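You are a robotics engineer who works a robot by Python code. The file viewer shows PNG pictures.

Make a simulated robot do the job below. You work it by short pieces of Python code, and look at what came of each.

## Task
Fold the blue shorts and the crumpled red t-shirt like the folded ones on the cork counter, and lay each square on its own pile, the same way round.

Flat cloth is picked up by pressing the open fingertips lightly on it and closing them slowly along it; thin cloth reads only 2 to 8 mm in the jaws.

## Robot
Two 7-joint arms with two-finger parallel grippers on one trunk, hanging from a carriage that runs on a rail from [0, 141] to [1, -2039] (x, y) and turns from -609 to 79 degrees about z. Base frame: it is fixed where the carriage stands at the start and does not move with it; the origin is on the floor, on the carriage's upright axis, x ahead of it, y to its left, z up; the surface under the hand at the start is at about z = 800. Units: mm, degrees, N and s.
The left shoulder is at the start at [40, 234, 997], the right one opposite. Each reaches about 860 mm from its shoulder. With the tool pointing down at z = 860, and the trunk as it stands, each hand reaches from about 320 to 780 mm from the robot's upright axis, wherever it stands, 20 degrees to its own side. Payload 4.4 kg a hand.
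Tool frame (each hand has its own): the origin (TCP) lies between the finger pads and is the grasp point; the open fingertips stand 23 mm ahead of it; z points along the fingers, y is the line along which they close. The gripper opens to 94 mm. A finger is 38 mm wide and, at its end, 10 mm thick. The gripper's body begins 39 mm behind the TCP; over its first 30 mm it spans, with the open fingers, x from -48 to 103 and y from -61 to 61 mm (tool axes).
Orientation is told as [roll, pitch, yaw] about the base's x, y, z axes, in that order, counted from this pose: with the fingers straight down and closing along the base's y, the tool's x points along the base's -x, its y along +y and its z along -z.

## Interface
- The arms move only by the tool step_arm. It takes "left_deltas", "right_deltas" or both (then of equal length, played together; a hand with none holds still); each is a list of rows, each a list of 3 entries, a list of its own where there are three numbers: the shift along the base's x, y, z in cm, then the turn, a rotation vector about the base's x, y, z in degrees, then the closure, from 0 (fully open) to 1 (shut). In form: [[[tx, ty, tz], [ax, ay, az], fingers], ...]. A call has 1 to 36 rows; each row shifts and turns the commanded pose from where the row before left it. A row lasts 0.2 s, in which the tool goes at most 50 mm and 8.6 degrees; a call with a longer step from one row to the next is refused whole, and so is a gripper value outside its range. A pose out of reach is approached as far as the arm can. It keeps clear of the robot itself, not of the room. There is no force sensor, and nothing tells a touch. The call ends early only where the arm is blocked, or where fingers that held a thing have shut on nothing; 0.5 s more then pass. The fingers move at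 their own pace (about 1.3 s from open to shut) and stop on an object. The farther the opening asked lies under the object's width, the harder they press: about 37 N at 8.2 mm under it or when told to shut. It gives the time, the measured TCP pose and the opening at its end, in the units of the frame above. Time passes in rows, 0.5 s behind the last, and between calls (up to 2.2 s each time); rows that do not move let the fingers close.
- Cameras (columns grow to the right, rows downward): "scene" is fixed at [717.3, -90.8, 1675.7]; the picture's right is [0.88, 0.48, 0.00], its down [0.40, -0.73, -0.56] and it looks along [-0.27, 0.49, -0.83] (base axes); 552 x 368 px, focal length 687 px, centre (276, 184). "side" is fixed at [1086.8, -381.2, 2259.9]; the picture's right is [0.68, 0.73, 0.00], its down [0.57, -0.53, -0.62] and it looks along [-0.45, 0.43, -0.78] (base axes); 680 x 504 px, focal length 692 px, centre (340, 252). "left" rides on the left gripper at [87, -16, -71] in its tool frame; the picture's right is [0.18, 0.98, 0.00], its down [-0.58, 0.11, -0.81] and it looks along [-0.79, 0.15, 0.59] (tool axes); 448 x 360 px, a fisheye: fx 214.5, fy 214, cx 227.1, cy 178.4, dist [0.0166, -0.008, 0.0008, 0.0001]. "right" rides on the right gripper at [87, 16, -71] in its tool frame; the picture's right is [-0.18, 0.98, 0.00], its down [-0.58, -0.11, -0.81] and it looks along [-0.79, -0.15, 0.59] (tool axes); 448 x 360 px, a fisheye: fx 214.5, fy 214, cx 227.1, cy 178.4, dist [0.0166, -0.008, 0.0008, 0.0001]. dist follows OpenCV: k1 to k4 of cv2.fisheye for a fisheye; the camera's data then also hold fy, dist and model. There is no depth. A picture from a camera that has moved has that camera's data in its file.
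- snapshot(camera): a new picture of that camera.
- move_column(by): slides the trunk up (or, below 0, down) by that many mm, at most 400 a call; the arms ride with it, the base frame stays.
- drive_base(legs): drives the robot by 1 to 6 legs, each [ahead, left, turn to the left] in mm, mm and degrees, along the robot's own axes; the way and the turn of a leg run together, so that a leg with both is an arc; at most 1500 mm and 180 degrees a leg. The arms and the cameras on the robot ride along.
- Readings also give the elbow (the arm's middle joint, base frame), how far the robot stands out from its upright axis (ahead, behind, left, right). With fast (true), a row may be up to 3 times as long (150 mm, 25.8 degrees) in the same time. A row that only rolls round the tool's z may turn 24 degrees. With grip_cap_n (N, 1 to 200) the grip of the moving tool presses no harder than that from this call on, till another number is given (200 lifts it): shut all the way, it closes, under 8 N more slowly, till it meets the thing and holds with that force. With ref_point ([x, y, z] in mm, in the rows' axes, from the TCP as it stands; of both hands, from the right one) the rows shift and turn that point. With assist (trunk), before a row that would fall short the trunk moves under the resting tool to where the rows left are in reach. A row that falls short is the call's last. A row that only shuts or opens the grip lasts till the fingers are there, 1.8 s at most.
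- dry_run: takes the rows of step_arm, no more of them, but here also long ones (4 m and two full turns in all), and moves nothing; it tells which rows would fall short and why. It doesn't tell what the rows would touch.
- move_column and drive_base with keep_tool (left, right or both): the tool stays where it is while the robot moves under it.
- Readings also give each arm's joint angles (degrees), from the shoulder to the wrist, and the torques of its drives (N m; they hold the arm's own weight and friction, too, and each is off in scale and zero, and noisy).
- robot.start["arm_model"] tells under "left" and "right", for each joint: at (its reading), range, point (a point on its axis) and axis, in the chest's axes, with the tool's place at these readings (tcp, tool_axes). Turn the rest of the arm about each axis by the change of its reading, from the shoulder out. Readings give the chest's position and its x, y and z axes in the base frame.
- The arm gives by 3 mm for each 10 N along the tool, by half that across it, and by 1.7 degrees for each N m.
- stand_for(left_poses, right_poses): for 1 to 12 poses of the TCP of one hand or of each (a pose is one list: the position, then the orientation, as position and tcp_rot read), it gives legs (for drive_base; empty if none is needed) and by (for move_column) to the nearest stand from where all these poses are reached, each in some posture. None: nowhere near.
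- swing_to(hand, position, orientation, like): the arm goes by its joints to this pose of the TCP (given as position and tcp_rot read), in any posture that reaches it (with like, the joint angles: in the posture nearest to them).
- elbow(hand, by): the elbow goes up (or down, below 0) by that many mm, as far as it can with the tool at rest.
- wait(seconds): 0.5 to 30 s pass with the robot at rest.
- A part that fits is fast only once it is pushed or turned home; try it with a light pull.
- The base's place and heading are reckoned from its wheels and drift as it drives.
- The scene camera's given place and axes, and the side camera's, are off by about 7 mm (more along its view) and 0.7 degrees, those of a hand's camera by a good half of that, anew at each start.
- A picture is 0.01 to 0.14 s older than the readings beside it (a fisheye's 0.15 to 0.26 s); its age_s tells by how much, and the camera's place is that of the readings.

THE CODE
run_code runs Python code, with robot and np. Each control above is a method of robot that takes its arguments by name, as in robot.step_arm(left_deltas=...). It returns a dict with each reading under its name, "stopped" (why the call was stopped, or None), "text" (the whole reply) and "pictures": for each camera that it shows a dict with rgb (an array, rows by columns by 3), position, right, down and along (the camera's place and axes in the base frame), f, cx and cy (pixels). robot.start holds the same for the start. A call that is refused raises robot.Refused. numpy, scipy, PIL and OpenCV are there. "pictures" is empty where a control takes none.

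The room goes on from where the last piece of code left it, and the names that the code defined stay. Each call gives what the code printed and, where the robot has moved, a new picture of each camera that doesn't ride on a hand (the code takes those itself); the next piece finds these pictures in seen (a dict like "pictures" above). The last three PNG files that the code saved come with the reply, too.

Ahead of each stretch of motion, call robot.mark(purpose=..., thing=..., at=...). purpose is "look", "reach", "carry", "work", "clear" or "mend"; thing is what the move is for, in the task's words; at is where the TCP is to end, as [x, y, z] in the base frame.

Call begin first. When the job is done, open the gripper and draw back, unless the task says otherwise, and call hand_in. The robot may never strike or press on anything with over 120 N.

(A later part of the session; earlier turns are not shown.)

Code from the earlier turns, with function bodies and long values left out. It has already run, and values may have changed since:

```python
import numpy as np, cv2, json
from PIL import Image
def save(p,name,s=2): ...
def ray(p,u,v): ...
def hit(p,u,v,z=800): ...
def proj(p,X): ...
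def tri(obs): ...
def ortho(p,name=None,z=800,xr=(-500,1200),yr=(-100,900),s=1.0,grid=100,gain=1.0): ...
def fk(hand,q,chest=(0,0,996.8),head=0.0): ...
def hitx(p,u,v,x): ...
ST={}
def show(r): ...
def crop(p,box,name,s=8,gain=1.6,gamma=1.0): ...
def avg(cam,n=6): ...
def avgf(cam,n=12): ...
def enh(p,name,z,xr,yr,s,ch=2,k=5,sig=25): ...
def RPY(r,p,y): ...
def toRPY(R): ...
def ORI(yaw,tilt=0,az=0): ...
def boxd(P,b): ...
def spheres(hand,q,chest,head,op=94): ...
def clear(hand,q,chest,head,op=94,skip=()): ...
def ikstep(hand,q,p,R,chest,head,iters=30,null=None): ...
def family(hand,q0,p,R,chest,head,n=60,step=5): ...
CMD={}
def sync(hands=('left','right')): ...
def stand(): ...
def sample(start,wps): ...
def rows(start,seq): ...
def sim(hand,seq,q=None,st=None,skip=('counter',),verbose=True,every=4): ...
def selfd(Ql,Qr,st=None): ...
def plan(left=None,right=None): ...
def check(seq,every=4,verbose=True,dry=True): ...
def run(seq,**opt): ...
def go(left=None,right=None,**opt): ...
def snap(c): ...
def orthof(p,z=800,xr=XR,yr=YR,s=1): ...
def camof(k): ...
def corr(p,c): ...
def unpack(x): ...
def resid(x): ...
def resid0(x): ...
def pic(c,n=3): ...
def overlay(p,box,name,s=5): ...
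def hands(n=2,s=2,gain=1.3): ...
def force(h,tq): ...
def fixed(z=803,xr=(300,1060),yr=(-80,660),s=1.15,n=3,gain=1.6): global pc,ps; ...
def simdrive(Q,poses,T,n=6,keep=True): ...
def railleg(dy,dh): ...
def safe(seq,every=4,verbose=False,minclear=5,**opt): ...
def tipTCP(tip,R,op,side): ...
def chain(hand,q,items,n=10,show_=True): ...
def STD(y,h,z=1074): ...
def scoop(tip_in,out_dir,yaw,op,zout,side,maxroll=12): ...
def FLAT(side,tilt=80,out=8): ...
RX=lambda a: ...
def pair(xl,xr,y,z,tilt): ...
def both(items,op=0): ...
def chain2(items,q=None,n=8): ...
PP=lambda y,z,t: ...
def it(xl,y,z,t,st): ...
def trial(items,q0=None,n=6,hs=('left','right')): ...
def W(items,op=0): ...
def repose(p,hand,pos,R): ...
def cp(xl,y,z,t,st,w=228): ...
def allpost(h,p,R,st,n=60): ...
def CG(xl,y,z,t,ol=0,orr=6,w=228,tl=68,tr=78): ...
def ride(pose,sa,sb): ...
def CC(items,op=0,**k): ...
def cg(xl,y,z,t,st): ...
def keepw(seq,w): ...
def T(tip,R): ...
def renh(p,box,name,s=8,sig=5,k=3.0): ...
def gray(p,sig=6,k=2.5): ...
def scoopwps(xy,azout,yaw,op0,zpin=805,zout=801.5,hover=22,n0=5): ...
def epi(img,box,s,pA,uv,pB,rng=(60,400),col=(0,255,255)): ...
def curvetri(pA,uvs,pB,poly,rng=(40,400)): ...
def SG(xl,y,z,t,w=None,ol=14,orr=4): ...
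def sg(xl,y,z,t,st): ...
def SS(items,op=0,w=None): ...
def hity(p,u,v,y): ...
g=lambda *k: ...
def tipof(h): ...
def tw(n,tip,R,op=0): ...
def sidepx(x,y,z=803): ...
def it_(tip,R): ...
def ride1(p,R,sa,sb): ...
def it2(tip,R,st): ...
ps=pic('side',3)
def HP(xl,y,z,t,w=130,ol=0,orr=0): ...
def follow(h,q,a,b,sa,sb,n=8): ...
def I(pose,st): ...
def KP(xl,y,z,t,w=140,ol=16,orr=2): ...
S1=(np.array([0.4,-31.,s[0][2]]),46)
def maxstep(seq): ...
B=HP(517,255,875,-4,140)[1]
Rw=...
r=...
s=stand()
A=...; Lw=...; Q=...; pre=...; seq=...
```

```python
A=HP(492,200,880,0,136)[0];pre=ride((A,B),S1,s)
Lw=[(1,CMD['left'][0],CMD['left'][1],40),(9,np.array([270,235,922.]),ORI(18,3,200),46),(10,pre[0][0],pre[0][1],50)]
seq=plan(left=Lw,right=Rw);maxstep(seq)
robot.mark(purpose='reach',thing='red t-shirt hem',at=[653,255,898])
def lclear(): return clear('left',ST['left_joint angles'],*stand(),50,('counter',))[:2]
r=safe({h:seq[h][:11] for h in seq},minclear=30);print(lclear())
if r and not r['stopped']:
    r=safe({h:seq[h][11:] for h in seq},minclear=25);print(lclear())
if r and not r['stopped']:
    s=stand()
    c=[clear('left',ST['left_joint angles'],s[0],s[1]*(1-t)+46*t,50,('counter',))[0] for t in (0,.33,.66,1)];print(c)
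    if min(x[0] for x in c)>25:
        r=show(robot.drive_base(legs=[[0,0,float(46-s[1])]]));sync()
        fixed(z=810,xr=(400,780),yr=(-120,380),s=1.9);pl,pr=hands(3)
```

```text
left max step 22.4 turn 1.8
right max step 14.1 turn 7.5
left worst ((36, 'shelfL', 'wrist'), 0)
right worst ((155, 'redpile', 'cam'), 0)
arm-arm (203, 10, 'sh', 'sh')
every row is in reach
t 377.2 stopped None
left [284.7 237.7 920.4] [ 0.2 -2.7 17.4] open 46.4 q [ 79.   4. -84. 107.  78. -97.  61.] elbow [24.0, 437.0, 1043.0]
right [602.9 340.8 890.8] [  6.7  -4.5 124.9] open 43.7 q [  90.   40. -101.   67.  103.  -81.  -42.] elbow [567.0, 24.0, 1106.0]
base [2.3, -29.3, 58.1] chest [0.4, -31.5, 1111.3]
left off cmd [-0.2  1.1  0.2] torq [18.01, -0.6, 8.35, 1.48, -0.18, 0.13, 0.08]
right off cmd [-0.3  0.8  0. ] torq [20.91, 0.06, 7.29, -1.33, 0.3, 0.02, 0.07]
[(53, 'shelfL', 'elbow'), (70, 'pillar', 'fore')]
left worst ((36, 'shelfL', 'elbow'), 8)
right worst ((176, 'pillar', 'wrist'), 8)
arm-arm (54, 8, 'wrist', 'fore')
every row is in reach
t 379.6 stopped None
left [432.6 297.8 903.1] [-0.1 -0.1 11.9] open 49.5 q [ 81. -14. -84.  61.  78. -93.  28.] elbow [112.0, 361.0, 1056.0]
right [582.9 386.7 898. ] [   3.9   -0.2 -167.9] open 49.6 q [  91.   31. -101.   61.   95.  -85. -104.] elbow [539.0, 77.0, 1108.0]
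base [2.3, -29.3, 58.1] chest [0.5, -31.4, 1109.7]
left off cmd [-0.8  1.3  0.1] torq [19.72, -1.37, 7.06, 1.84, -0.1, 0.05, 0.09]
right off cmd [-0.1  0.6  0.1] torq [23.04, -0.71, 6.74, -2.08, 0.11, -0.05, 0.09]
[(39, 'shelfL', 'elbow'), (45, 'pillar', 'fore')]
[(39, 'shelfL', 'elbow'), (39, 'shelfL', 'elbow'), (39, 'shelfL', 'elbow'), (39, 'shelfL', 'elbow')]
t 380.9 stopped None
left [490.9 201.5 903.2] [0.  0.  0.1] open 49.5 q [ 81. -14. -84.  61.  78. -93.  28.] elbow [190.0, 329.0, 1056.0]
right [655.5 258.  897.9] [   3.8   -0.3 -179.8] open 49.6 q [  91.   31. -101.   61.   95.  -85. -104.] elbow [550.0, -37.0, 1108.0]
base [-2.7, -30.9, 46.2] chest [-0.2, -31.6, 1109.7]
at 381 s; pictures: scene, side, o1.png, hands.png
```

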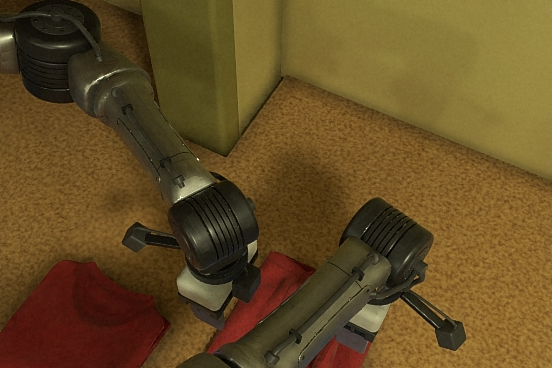

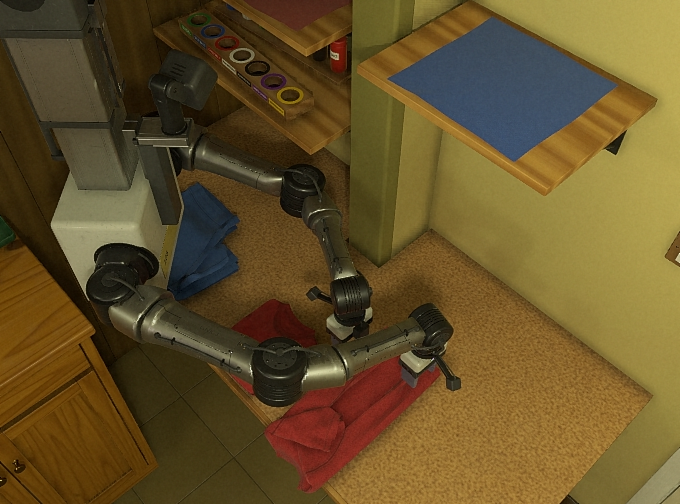

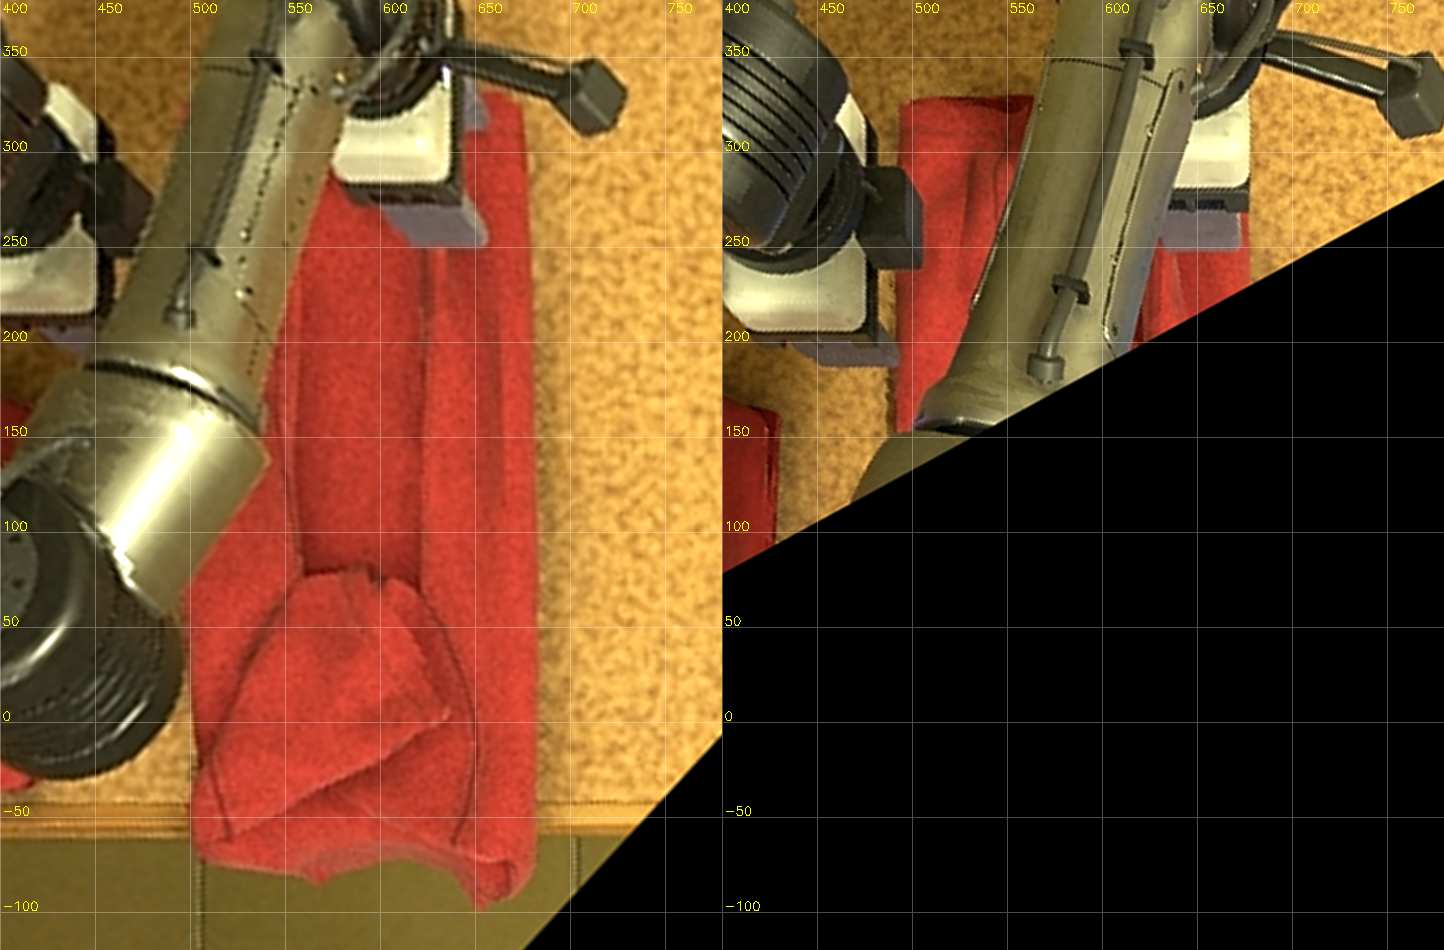

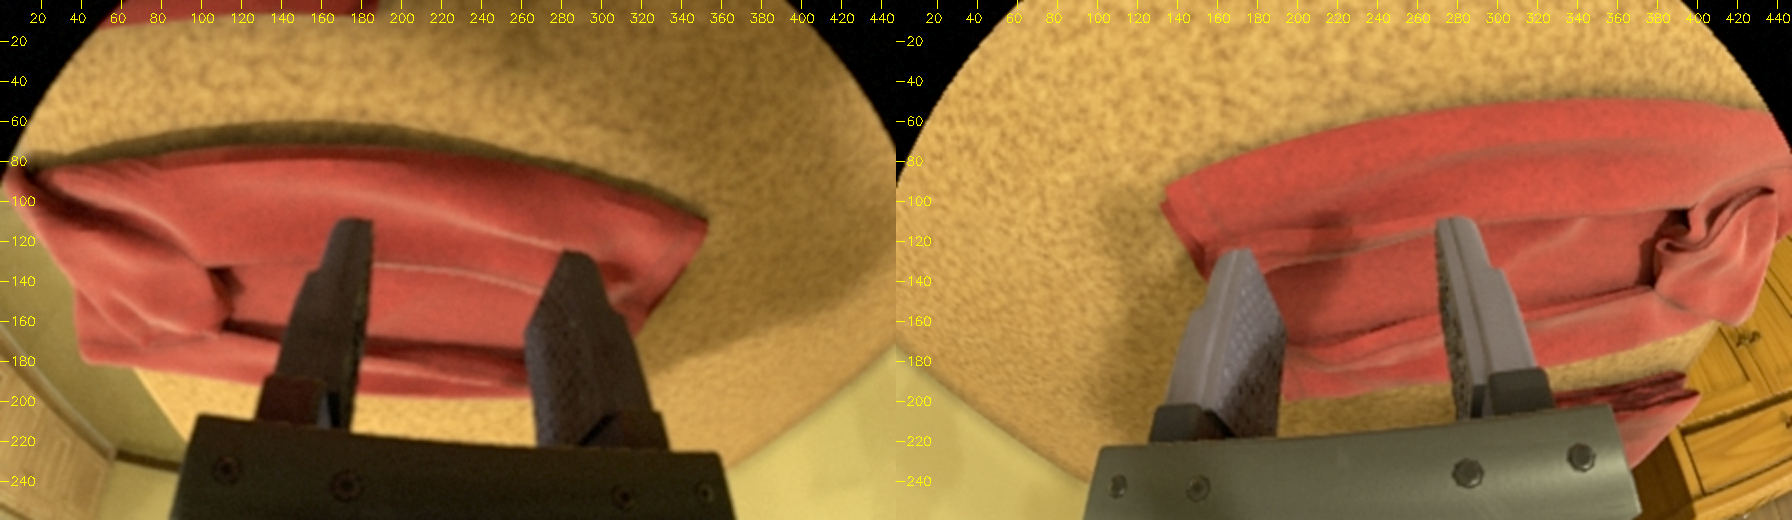

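```python
a=ortho(pl,None,806,(470,600),(250,360),5,10,1.1);b=ortho(pr,None,806,(580,710),(250,360),5,10,1.1);Image.fromarray(np.hstack([a,b])).save('o1.png')
wl=scoopwps((518,298),90,0,46,zpin=804,zout=797.3,n0=7,hover=30)
wr=scoopwps((653,299),90,-180,46,zpin=804,zout=797.3,n0=7,hover=30)
seq=plan(left=wl,right=wr);maxstep(seq)
Q={h:sim(h,seq[h],every=3) for h in seq};selfd(Q['left'],Q['right'])
print(robot.dry_run(**{h+'_deltas':rows(CMD[h],seq[h]) for h in seq})['text'])
```

```text
left max step 26.3 turn 1.5
right max step 15.4 turn 1.5
  left 2 [503. 260. 886.] [ 80. -12. -83.  52.  80. -90.  18.] el [ 184.  338. 1050.] err 0 0 [(45, 'shelfL', 'elbow'), (52, 'pillar', 'elbow')]
  left 5 [517. 322. 862.] [ 79. -15. -82.  34.  81. -87.   2.] el [ 191.  323. 1047.] err 0 0 [(50, 'shelfL', 'elbow'), (57, 'pillar', 'fore')]
  left 8 [518. 328. 829.] [ 77. -18. -82.  26.  81. -84.  -3.] el [ 197.  305. 1034.] err 0 0 [(65, 'shelfL', 'elbow'), (67, 'pillar', 'fore')]
  left 11 [518. 325. 823.] [ 76. -18. -82.  25.  81. -84.  -4.] el [ 198.  301. 1031.] err 0 0 [(68, 'shelfL', 'elbow'), (69, 'pillar', 'fore')]
  left 14 [518. 319. 823.] [ 76. -19. -80.  23.  83. -84.  -6.] el [ 199.  297. 1031.] err 0 0 [(70, 'pillar', 'fore'), (70, 'shelfL', 'elbow')]
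  left 17 [518. 310. 825.] [ 76. -18. -80.  26.  83. -84.  -3.] el [ 197.  302. 1029.] err 0 0 [(71, 'pillar', 'fore'), (71, 'shelfL', 'elbow')]
  left 20 [518. 310. 825.] [ 76. -18. -80.  26.  83. -84.  -3.] el [ 197.  302. 1029.] err 0 0 [(71, 'pillar', 'fore'), (71, 'shelfL', 'elbow')]
left worst ((41, 'shelfL', 'elbow'), 0)
  right 2 [654. 291. 883.] [  89.   23. -101.   50.   95.  -85. -107.] el [ 530.    8. 1096.] err 0 0 [(199, 'redpile', 'elbow'), (209, 'bluepile', 'sh')]
  right 5 [653. 325. 861.] [  86.   13. -101.   32.   95.  -86. -114.] el [ 491.   65. 1075.] err 0 0 [(167, 'redpile', 'elbow'), (209, 'bluepile', 'sh')]
  right 8 [653. 329. 829.] [  82.    9. -102.   24.   95.  -84. -118.] el [ 472.   84. 1054.] err 0 0 [(141, 'redpile', 'elbow'), (209, 'bluepile', 'sh')]
  right 11 [653. 326. 823.] [  82.    8. -102.   22.   95.  -84. -119.] el [ 469.   86. 1049.] err 0 0 [(136, 'redpile', 'elbow'), (209, 'bluepile', 'sh')]
  right 14 [653. 320. 823.] [  81.    5. -103.   16.   94.  -87. -122.] el [ 455.  100. 1045.] err 0 0 [(130, 'redpile', 'elbow'), (209, 'bluepile', 'sh')]
  right 17 [653. 311. 825.] [  82.   10. -103.   26.   94.  -88. -117.] el [ 477.   78. 1053.] err 0 0 [(142, 'redpile', 'elbow'), (209, 'bluepile', 'sh')]
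  right 20 [653. 311. 825.] [  82.   10. -103.   26.   94.  -88. -117.] el [ 477.   78. 1053.] err 0 0 [(142, 'redpile', 'elbow'), (209, 'bluepile', 'sh')]
right worst ((130, 'redpile', 'elbow'), 14)
arm-arm (17, 14, 'wrist', 'fore')
every row is in reach
at 381 s; pictures: scene, side, o1.png
```

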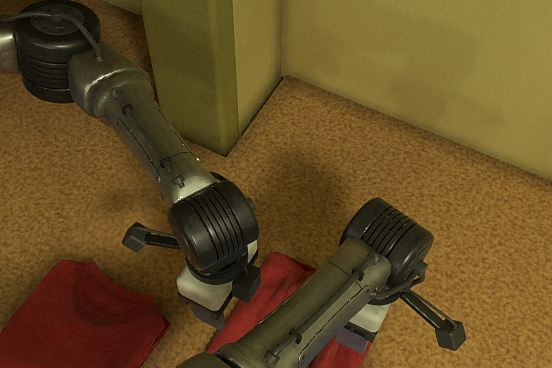

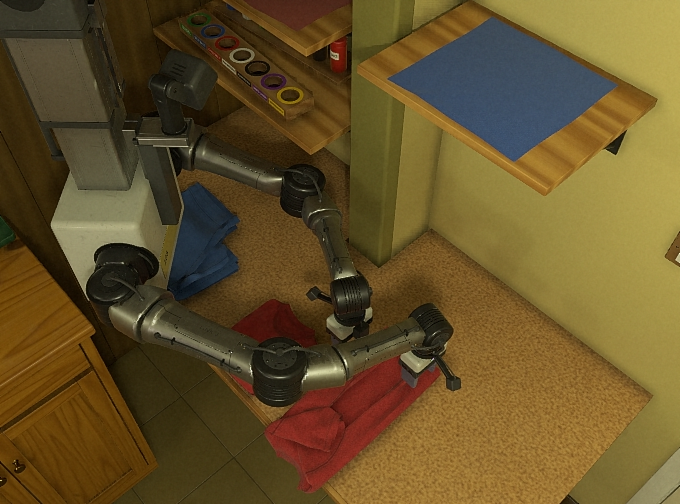

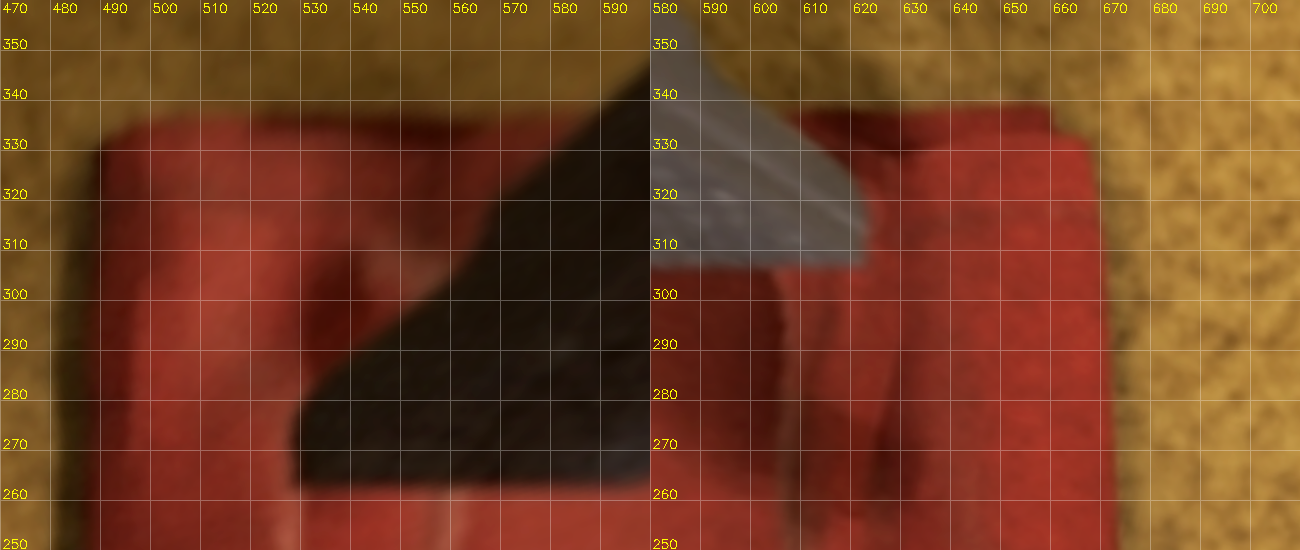

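```python
robot.mark(purpose='reach',thing='red t-shirt hem',at=[651,312,825])
wl=scoopwps((515,300),90,0,48,zpin=804,zout=797.3,n0=7,hover=30)
wr=scoopwps((651,300),90,-180,48,zpin=804,zout=797.3,n0=7,hover=30)
a,b=KP(516,284,835,-4,136,2,0)
wl+=[(4,a[0],a[1],0)];wr+=[(4,b[0],b[1],0)]
seq=plan(left=wl,right=wr);maxstep(seq)
r=safe(seq)
pl,pr=hands(2)
```

```text
left max step 26.8 turn 2.1
right max step 15.7 turn 2.0
left worst ((41, 'shelfL', 'elbow'), 0)
right worst ((130, 'redpile', 'elbow'), 15)
arm-arm (19, 15, 'wrist', 'fore')
every row is in reach
t 391.4 stopped None
left [515.6 285.6 857.9] [-4.2 -1.9 -0.5] open 3.4 q [ 78. -13. -83.  44.  79. -86.  10.] elbow [186.0, 331.0, 1038.0]
right [651.8 285.5 857.9] [ 4.400e+00 -1.000e-01  1.799e+02] open 3.9 q [  87.   24. -101.   52.   94.  -82. -106.] elbow [533.0, -0.0, 1083.0]
base [-2.7, -31.0, 46.2] chest [-0.2, -32.0, 1109.6]
left off cmd [ 0.3 -0.  -0. ] torq [21.51, -2.69, 5.93, 1.91, 0.09, 0.04, -0.01]
right off cmd [-0.2 -0.1 -0. ] torq [23.81, 0.11, 5.89, -2.45, 0.07, -0.1, 0.0]
at 392 s; pictures: scene, side, hands.png
```

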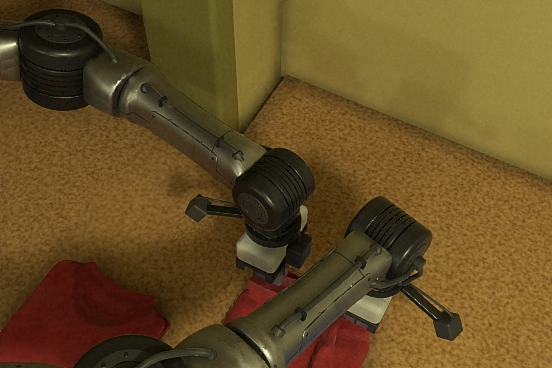

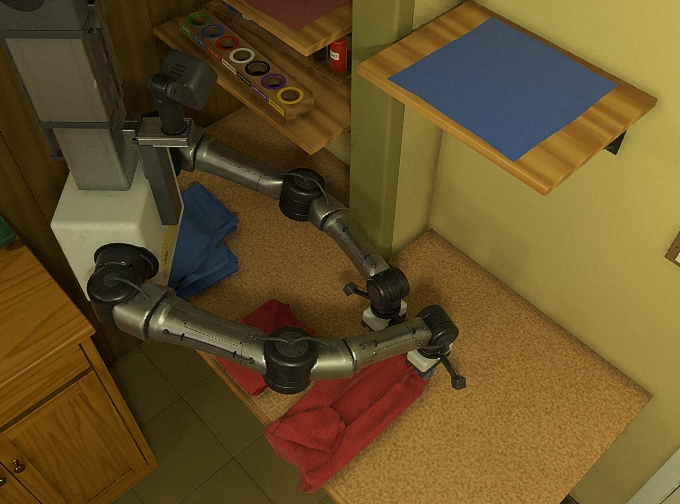

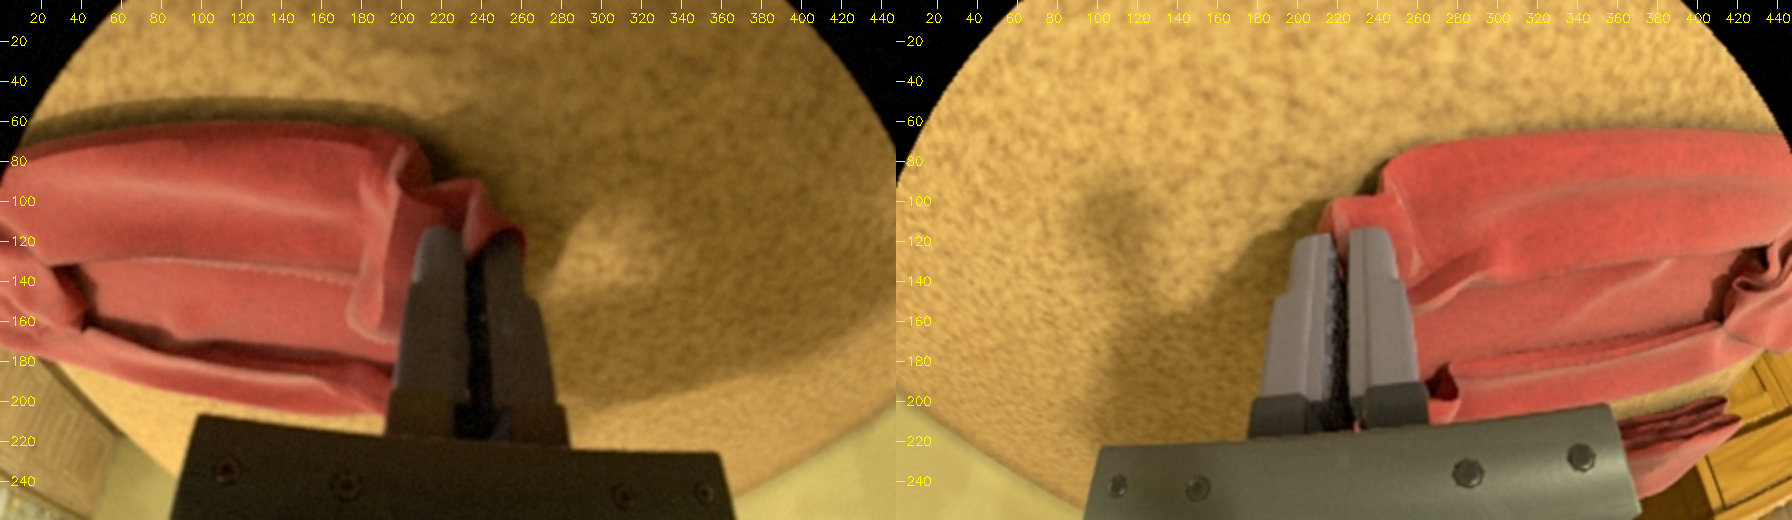

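```python
robot.mark(purpose='work',thing='red t-shirt',at=[655,240,912])
def KK(items,op=0):
    L=[];R_=[]
    for i in items:
        a,b=KP(*i[1:8]);o=i[8] if len(i)>8 else op;L.append((i[0],a[0],a[1],o));R_.append((i[0],b[0],b[1],o))
    sq=plan(left=L,right=R_);maxstep(sq);return sq
r=safe(KK([(6,518,240,892,4,136,6,0)]),minclear=15);print(lclear())
pl,pr=pic('left',3),pic('right',3)
a=crop(pl,(100,20,330,220),None,s=4,gain=1.6,gamma=.8);b=crop(pr,(120,20,350,220),None,s=4,gain=1.3,gamma=.8);Image.fromarray(np.hstack([a,b])).save('hands.png')
```

```text
left max step 16.0 turn 1.5
right max step 16.0 turn 1.3
left worst ((26, 'shelfL', 'elbow'), 5)
right worst ((195, 'redpile', 'elbow'), 0)
arm-arm (29, 0, 'wrist', 'wrist')
every row is in reach
t 393.2 stopped None
left [516.1 237.7 914. ] [ 3.8 -5.4 -2.4] open 3.4 q [ 83. -14. -84.  57.  74. -89.  22.] elbow [190.0, 331.0, 1067.0]
right [654.  237.9 914.7] [  -3.6    0.  -180. ] open 3.9 q [  91.   38.  -97.   72.   94.  -80. -101.] elbow [563.0, -85.0, 1110.0]
base [-2.7, -31.0, 46.2] chest [0.0, -32.1, 1109.6]
left off cmd [ 0.3 -0.7 -0.8] torq [21.34, -1.61, 6.89, 1.14, -0.14, -0.03, 0.01]
right off cmd [ 0.  -0.5 -0.2] torq [22.03, -0.91, 7.69, -1.84, 0.12, 0.05, -0.02]
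[(28, 'shelfL', 'elbow'), (59, 'pillar', 'elbow')]
at 393 s; pictures: scene, side, hands.png
```

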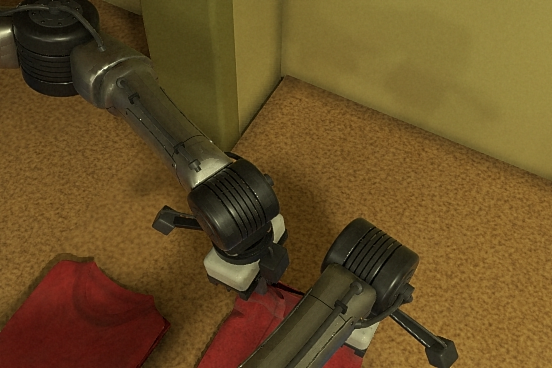

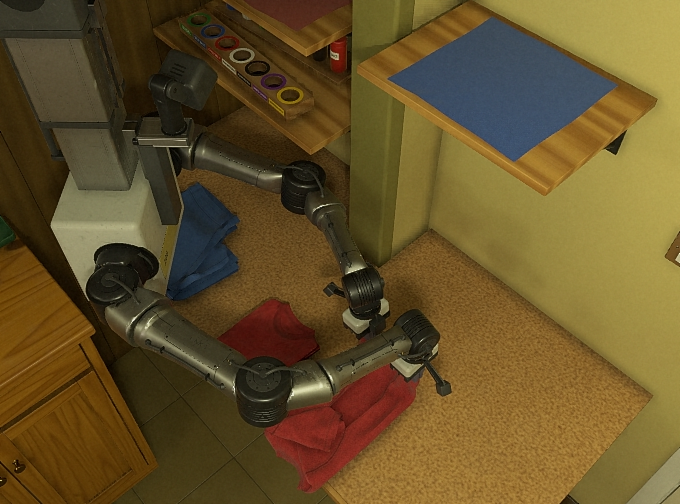

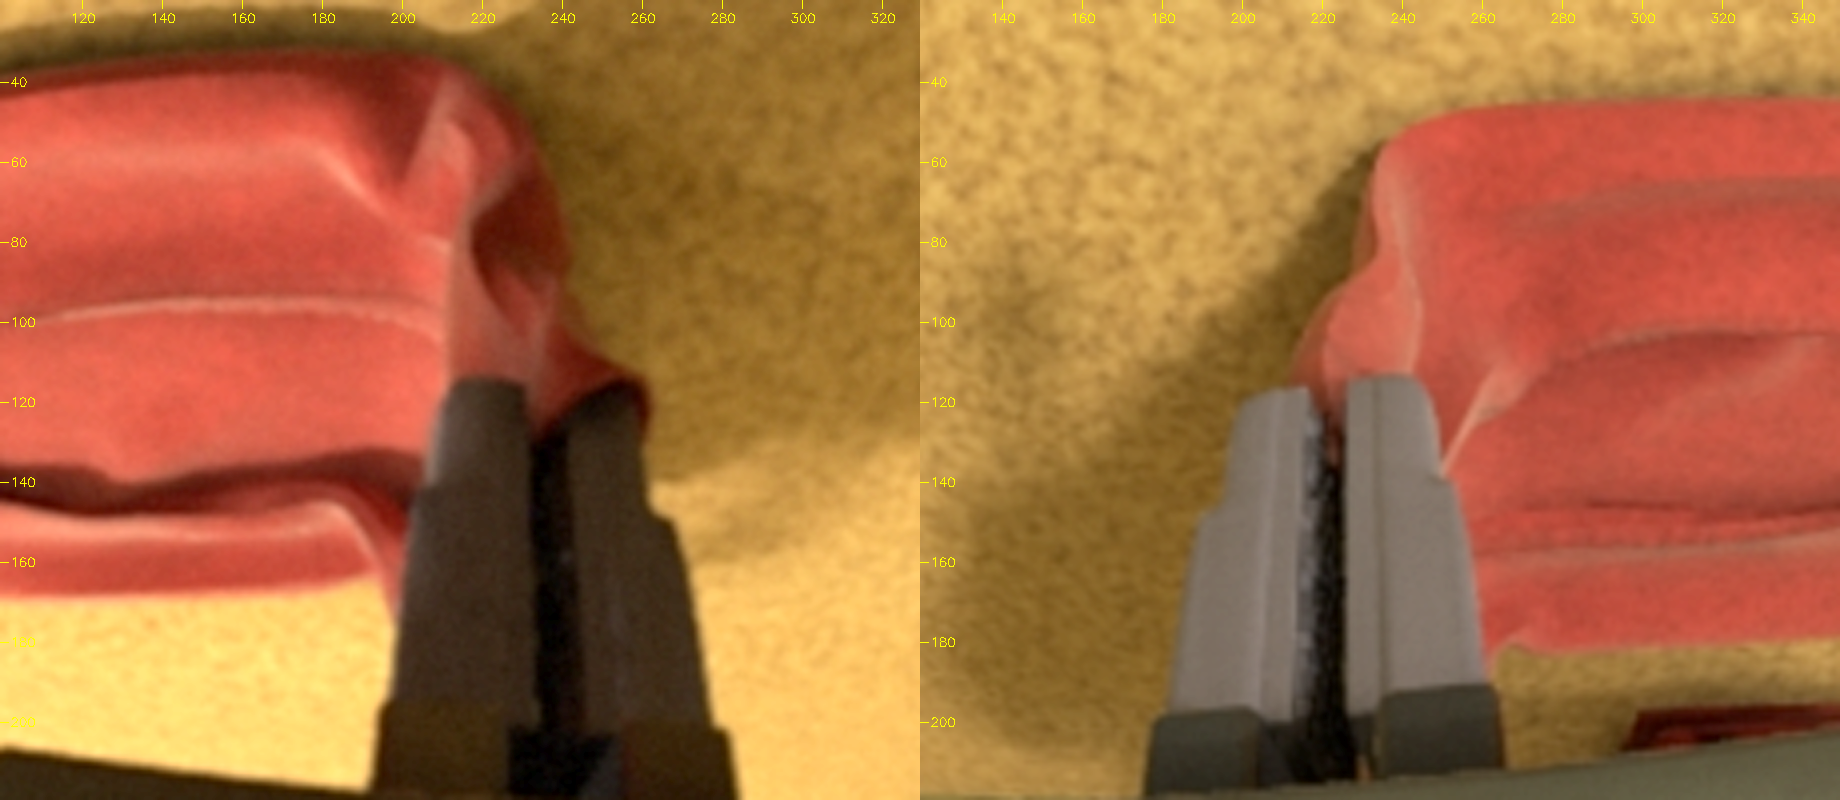

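```python
robot.mark(purpose='work',thing='red t-shirt',at=[654,5,914])
r=show(robot.drive_base(legs=[railleg(-232,0)]));sync();print(r['text'][-300:])
fixed(z=815,xr=(400,780),yr=(-160,340),s=1.9);pl,pr=hands(3)
```

```text
t 395.4 stopped None
left [515.9   4.5 914.5] [ 3.8 -5.4 -2.4] open 3.4 q [ 83. -14. -84.  57.  74. -89.  22.] elbow [190.0, 98.1, 1067.0]
right [653.8   4.5 914.9] [  -3.5    0.  -179.9] open 3.9 q [  91.   38.  -97.   72.   94.  -80. -101.] elbow [563.0, -318.0, 1111.0]
base [-1.0, -265.5, 46.3] chest [-0.1, -265.5, 1109.6]
08, 0.03]
right_elbow: [563.0, -318.0, 1111.0]
trunk travel left (down, up): [-407.0, 363.0]
robot x, y, heading: [-1.0, -265.5, 46.3]
stands out: [720.0, 90.0, 300.0, 520.0]
chest position: [-0.1, -265.5, 1109.6]
chest axes: [[0.6938, 0.7201, 0.0001], [-0.7201, 0.6938, 0.0001], [0.0, -0.0002, 1.0]]
at 395 s; pictures: scene, side, o1.png, hands.png
```

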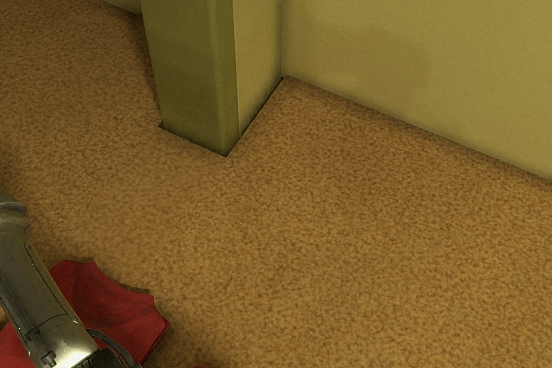

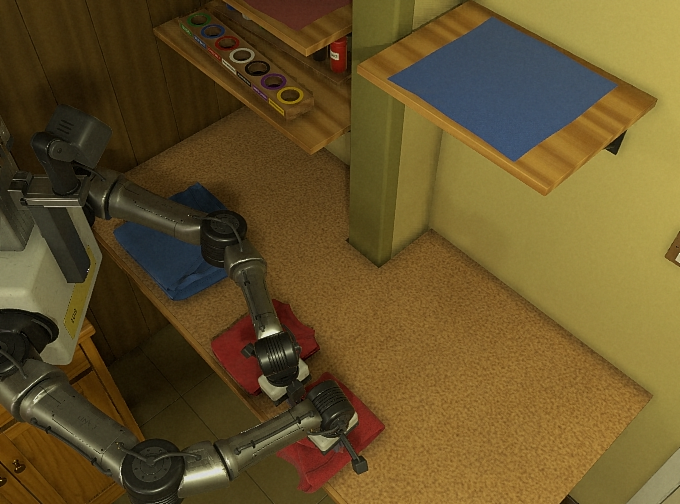

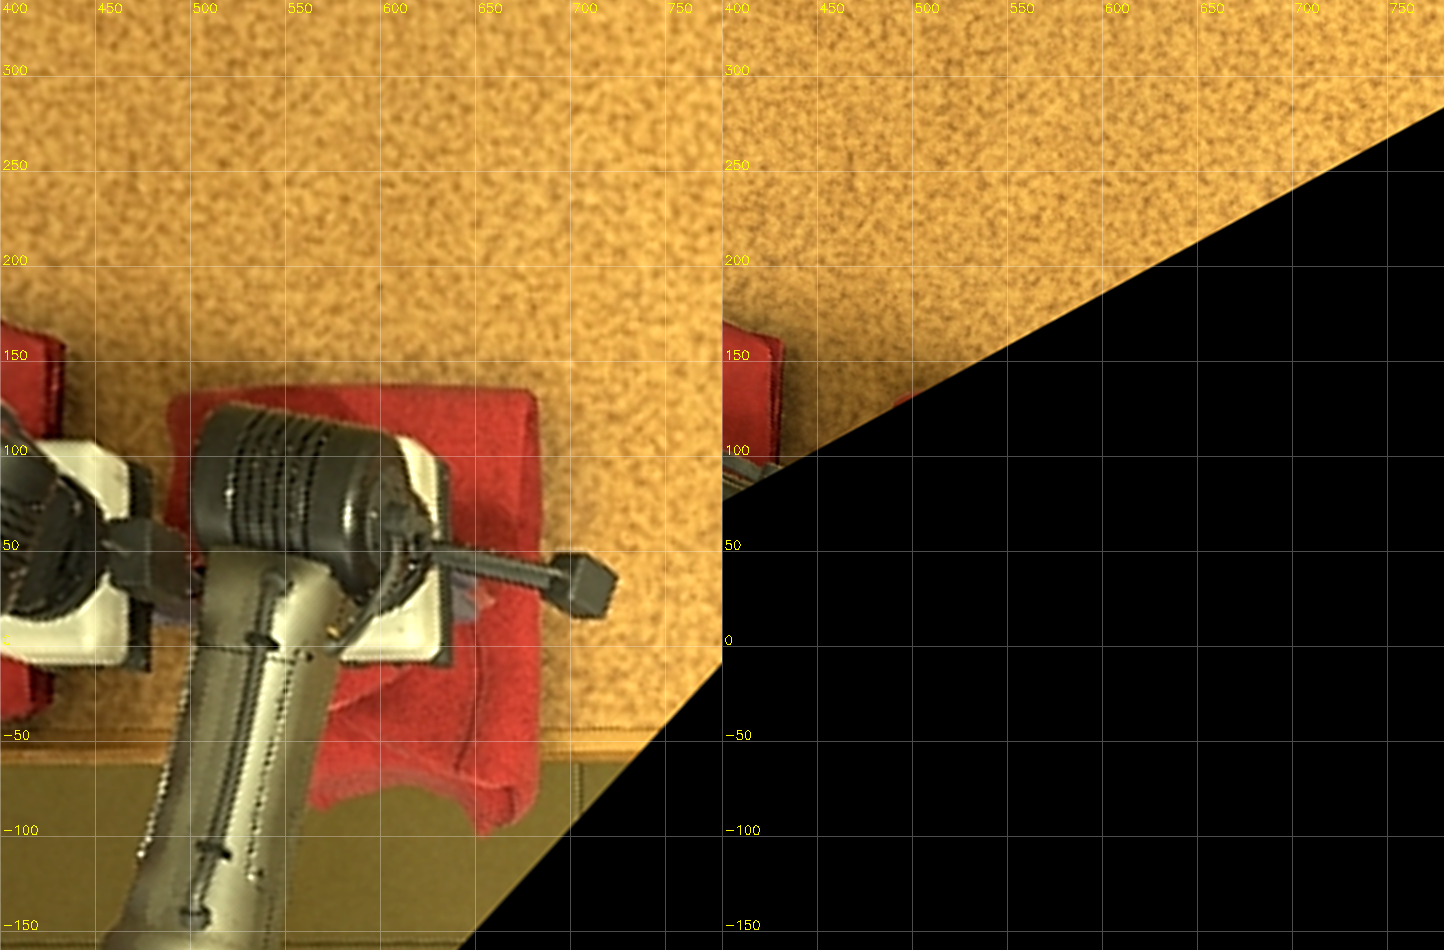

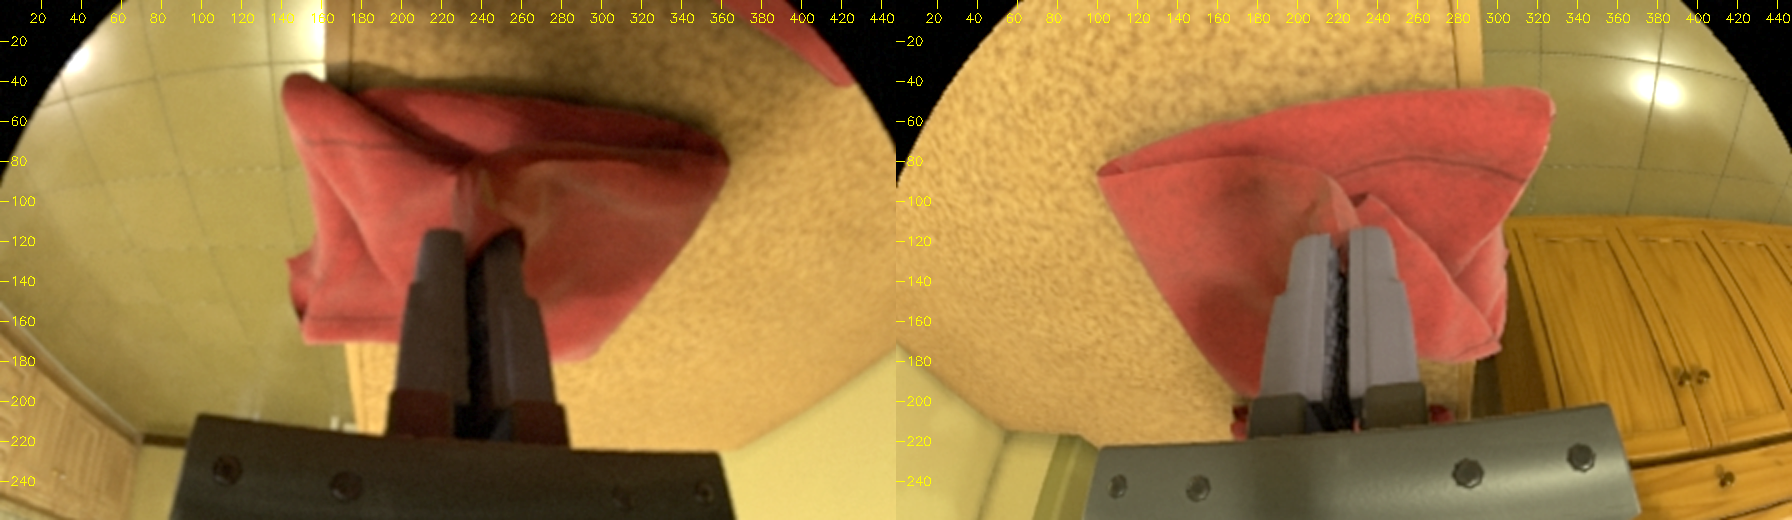

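```python
robot.mark(purpose='work',thing='red t-shirt',at=[654,5,914])
s=stand()
keep={h:list(CMD[h]) for h in CMD}
r=show(robot.drive_base(legs=[railleg(-330-s[0][1],35-s[1])],keep_tool='both'));sync();print(r['text'][-200:])
pl,pr=pic('left',3),pic('right',3)
a=ortho(pl,None,812,(470,600),(-120,170),3,20,1.1);b=ortho(pr,None,812,(580,710),(-120,170),3,20,1.1);Image.fromarray(np.hstack([a,b])).save('o1.png')
```

```text
t 397.9 stopped None
left [515.9   4.9 914.8] [ 3.6 -5.3 -2.7] open 3.4 q [ 82.   7. -82.  69.  75. -90.  24.] elbow [195.0, 112.0, 1062.0]
right [653.8   4.2 914.5] [  -3.5   -0.2 -179.8] open 3.9 q [  88.    3.  -94.   29.   95.  -84. -120.] elbow [468.0, -273.0, 1095.0]
base [0.6, -330.3, 35.0] chest [0.1, -329.3, 1109.3]
x, y, heading: [0.6, -330.3, 35.0]
stands out: [810.0, 90.0, 320.0, 300.0]
chest position: [0.1, -329.3, 1109.3]
chest axes: [[0.8194, 0.5732, 0.0], [-0.5732, 0.8194, -0.0001], [-0.0001, 0.0001, 1.0]]
at 398 s; pictures: scene, side, o1.png
```

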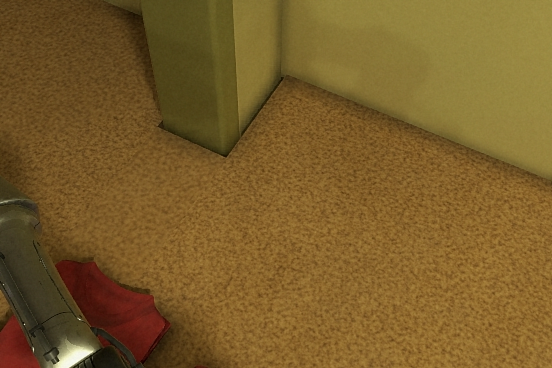

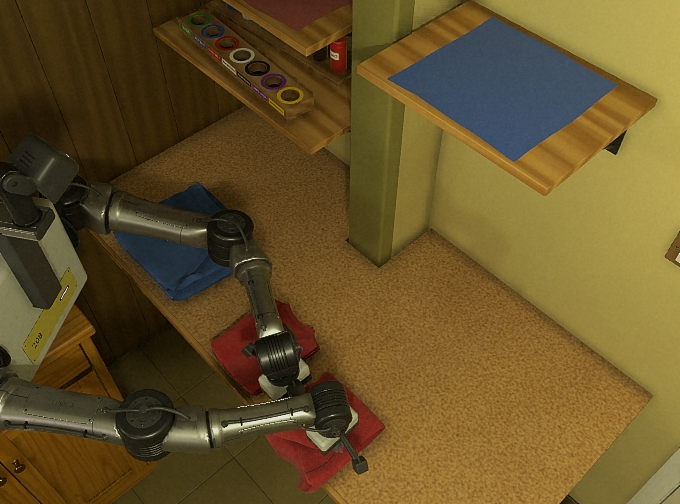

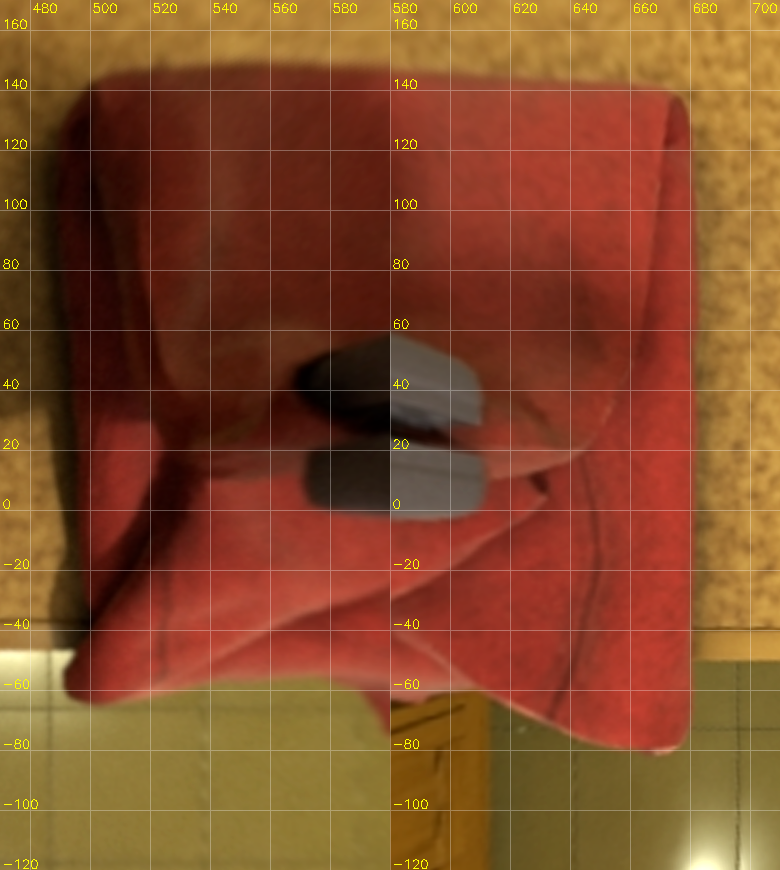

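```python
robot.mark(purpose='work',thing='red t-shirt',at=[659,-62,853])
r=safe(KK([(4,520,-22,872,24,136,8,0),(4,523,-46,838,45,136,10,0)]),minclear=15)
fixed(z=820,xr=(400,780),yr=(-160,200),s=2.2);pl,pr=hands(3)
```

```text
left max step 15.4 turn 5.3
right max step 15.4 turn 5.2
left worst ((72, 'redpile', 'cam'), 7)
right worst ((135, 'pot', 'sh'), 0)
arm-arm (36, 0, 'wrist', 'wrist')
every row is in reach
t 400.6 stopped None
left [519.3 -62.3 854.3] [45.3 -3.7 -9.4] open 3.4 q [  83.   -9. -105.   68.   50. -100.   38.] elbow [245.0, 20.0, 1054.0]
right [658.7 -61.3 854.5] [-4.500e+01  1.000e-01 -1.799e+02] open 3.7 q [  72.   35.  -82.   72.   96.  -42. -118.] elbow [529.0, -473.0, 1013.0]
base [0.6, -330.3, 35.0] chest [0.0, -329.3, 1109.4]
left off cmd [ 0.  -0.3  0.2] torq [20.88, -0.89, 6.87, -0.21, -0.73, -0.41, 0.03]
right off cmd [-0.3  1.   0.2] torq [21.92, 1.12, 7.82, 1.06, 0.22, 0.78, 0.07]
at 401 s; pictures: scene, side, o1.png, hands.png
```

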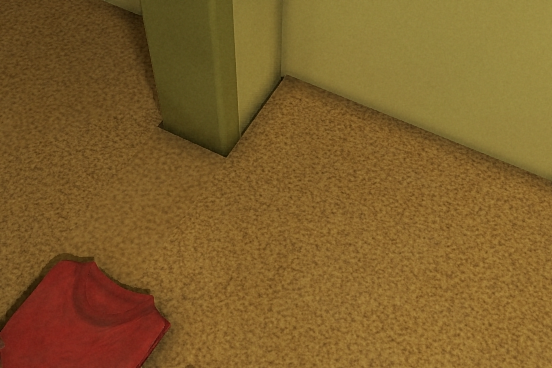

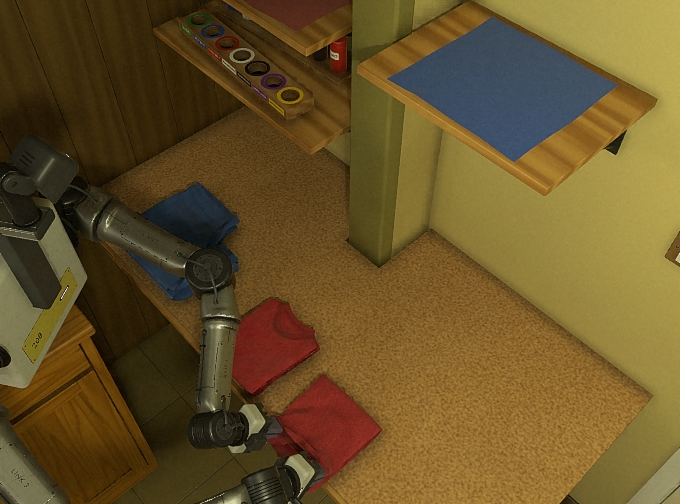

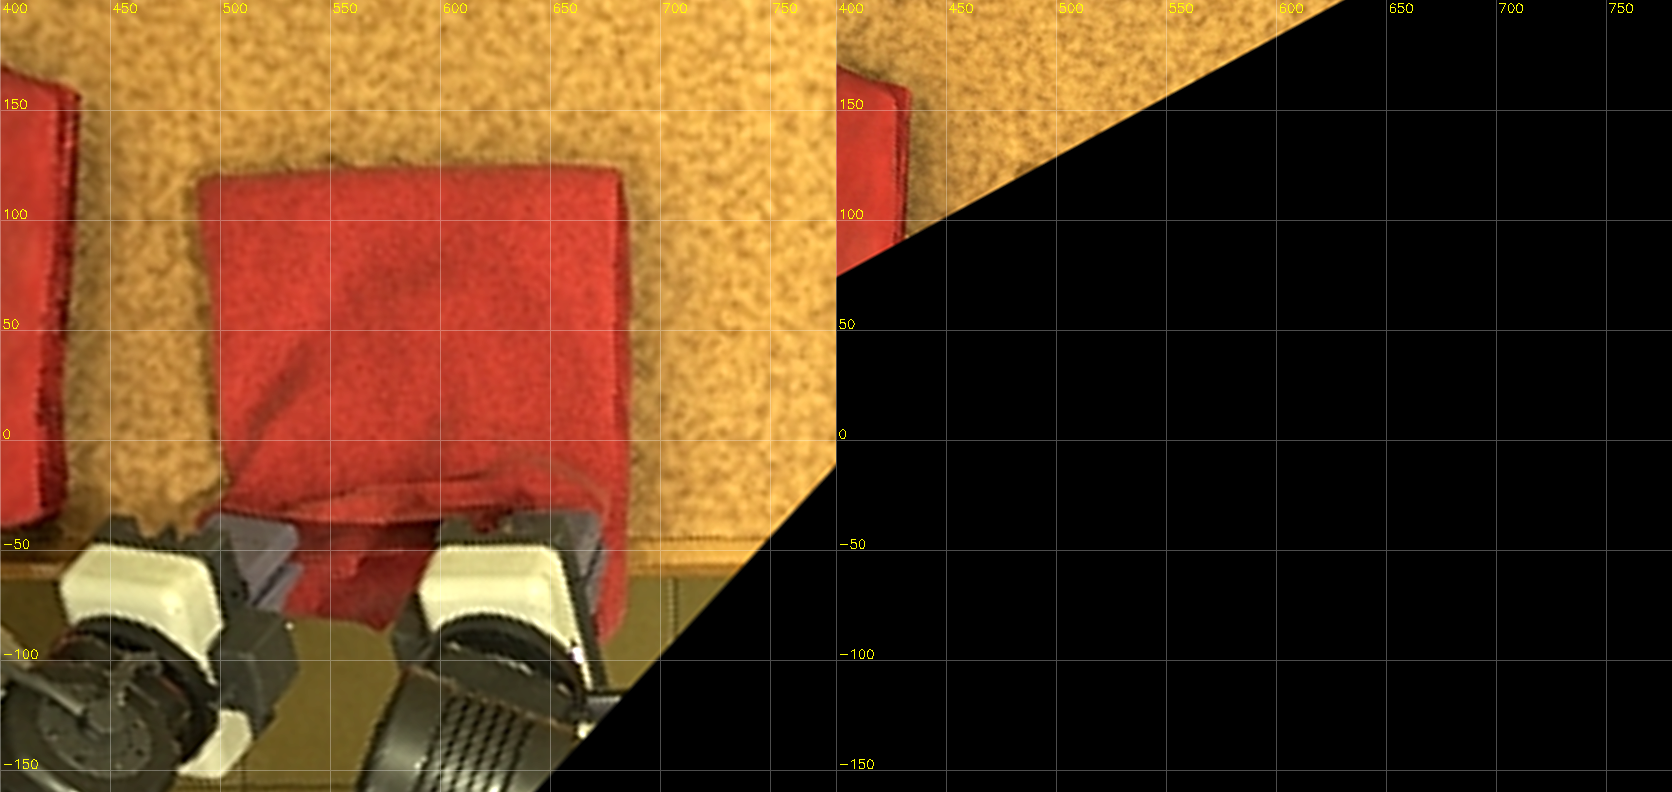

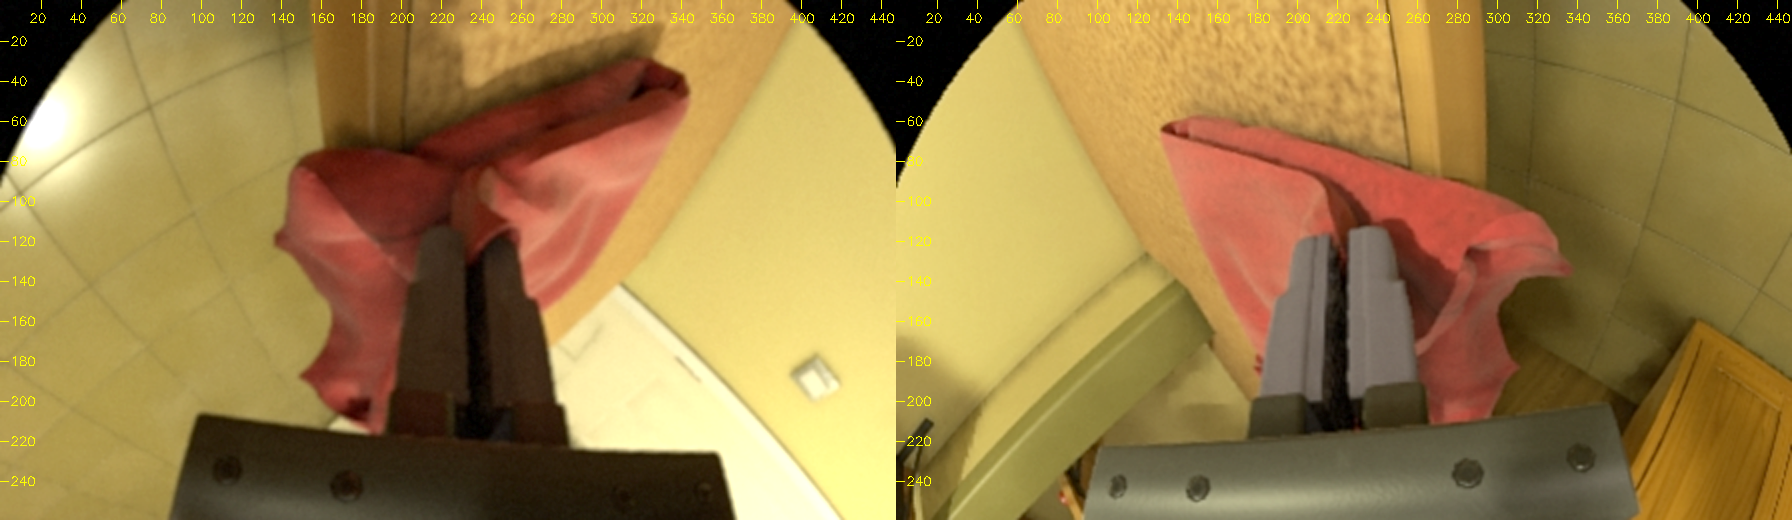

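```python
crop(ps,(240,370,390,504),'c.png',s=8,gain=1.7)
a=crop(pl,(130,20,350,220),None,s=4,gain=1.6,gamma=.8);b=crop(pr,(120,20,350,220),None,s=4,gain=1.3,gamma=.8);Image.fromarray(np.hstack([a,b])).save('hands.png')
```

```text
at 401 s; pictures: c.png, hands.png
```

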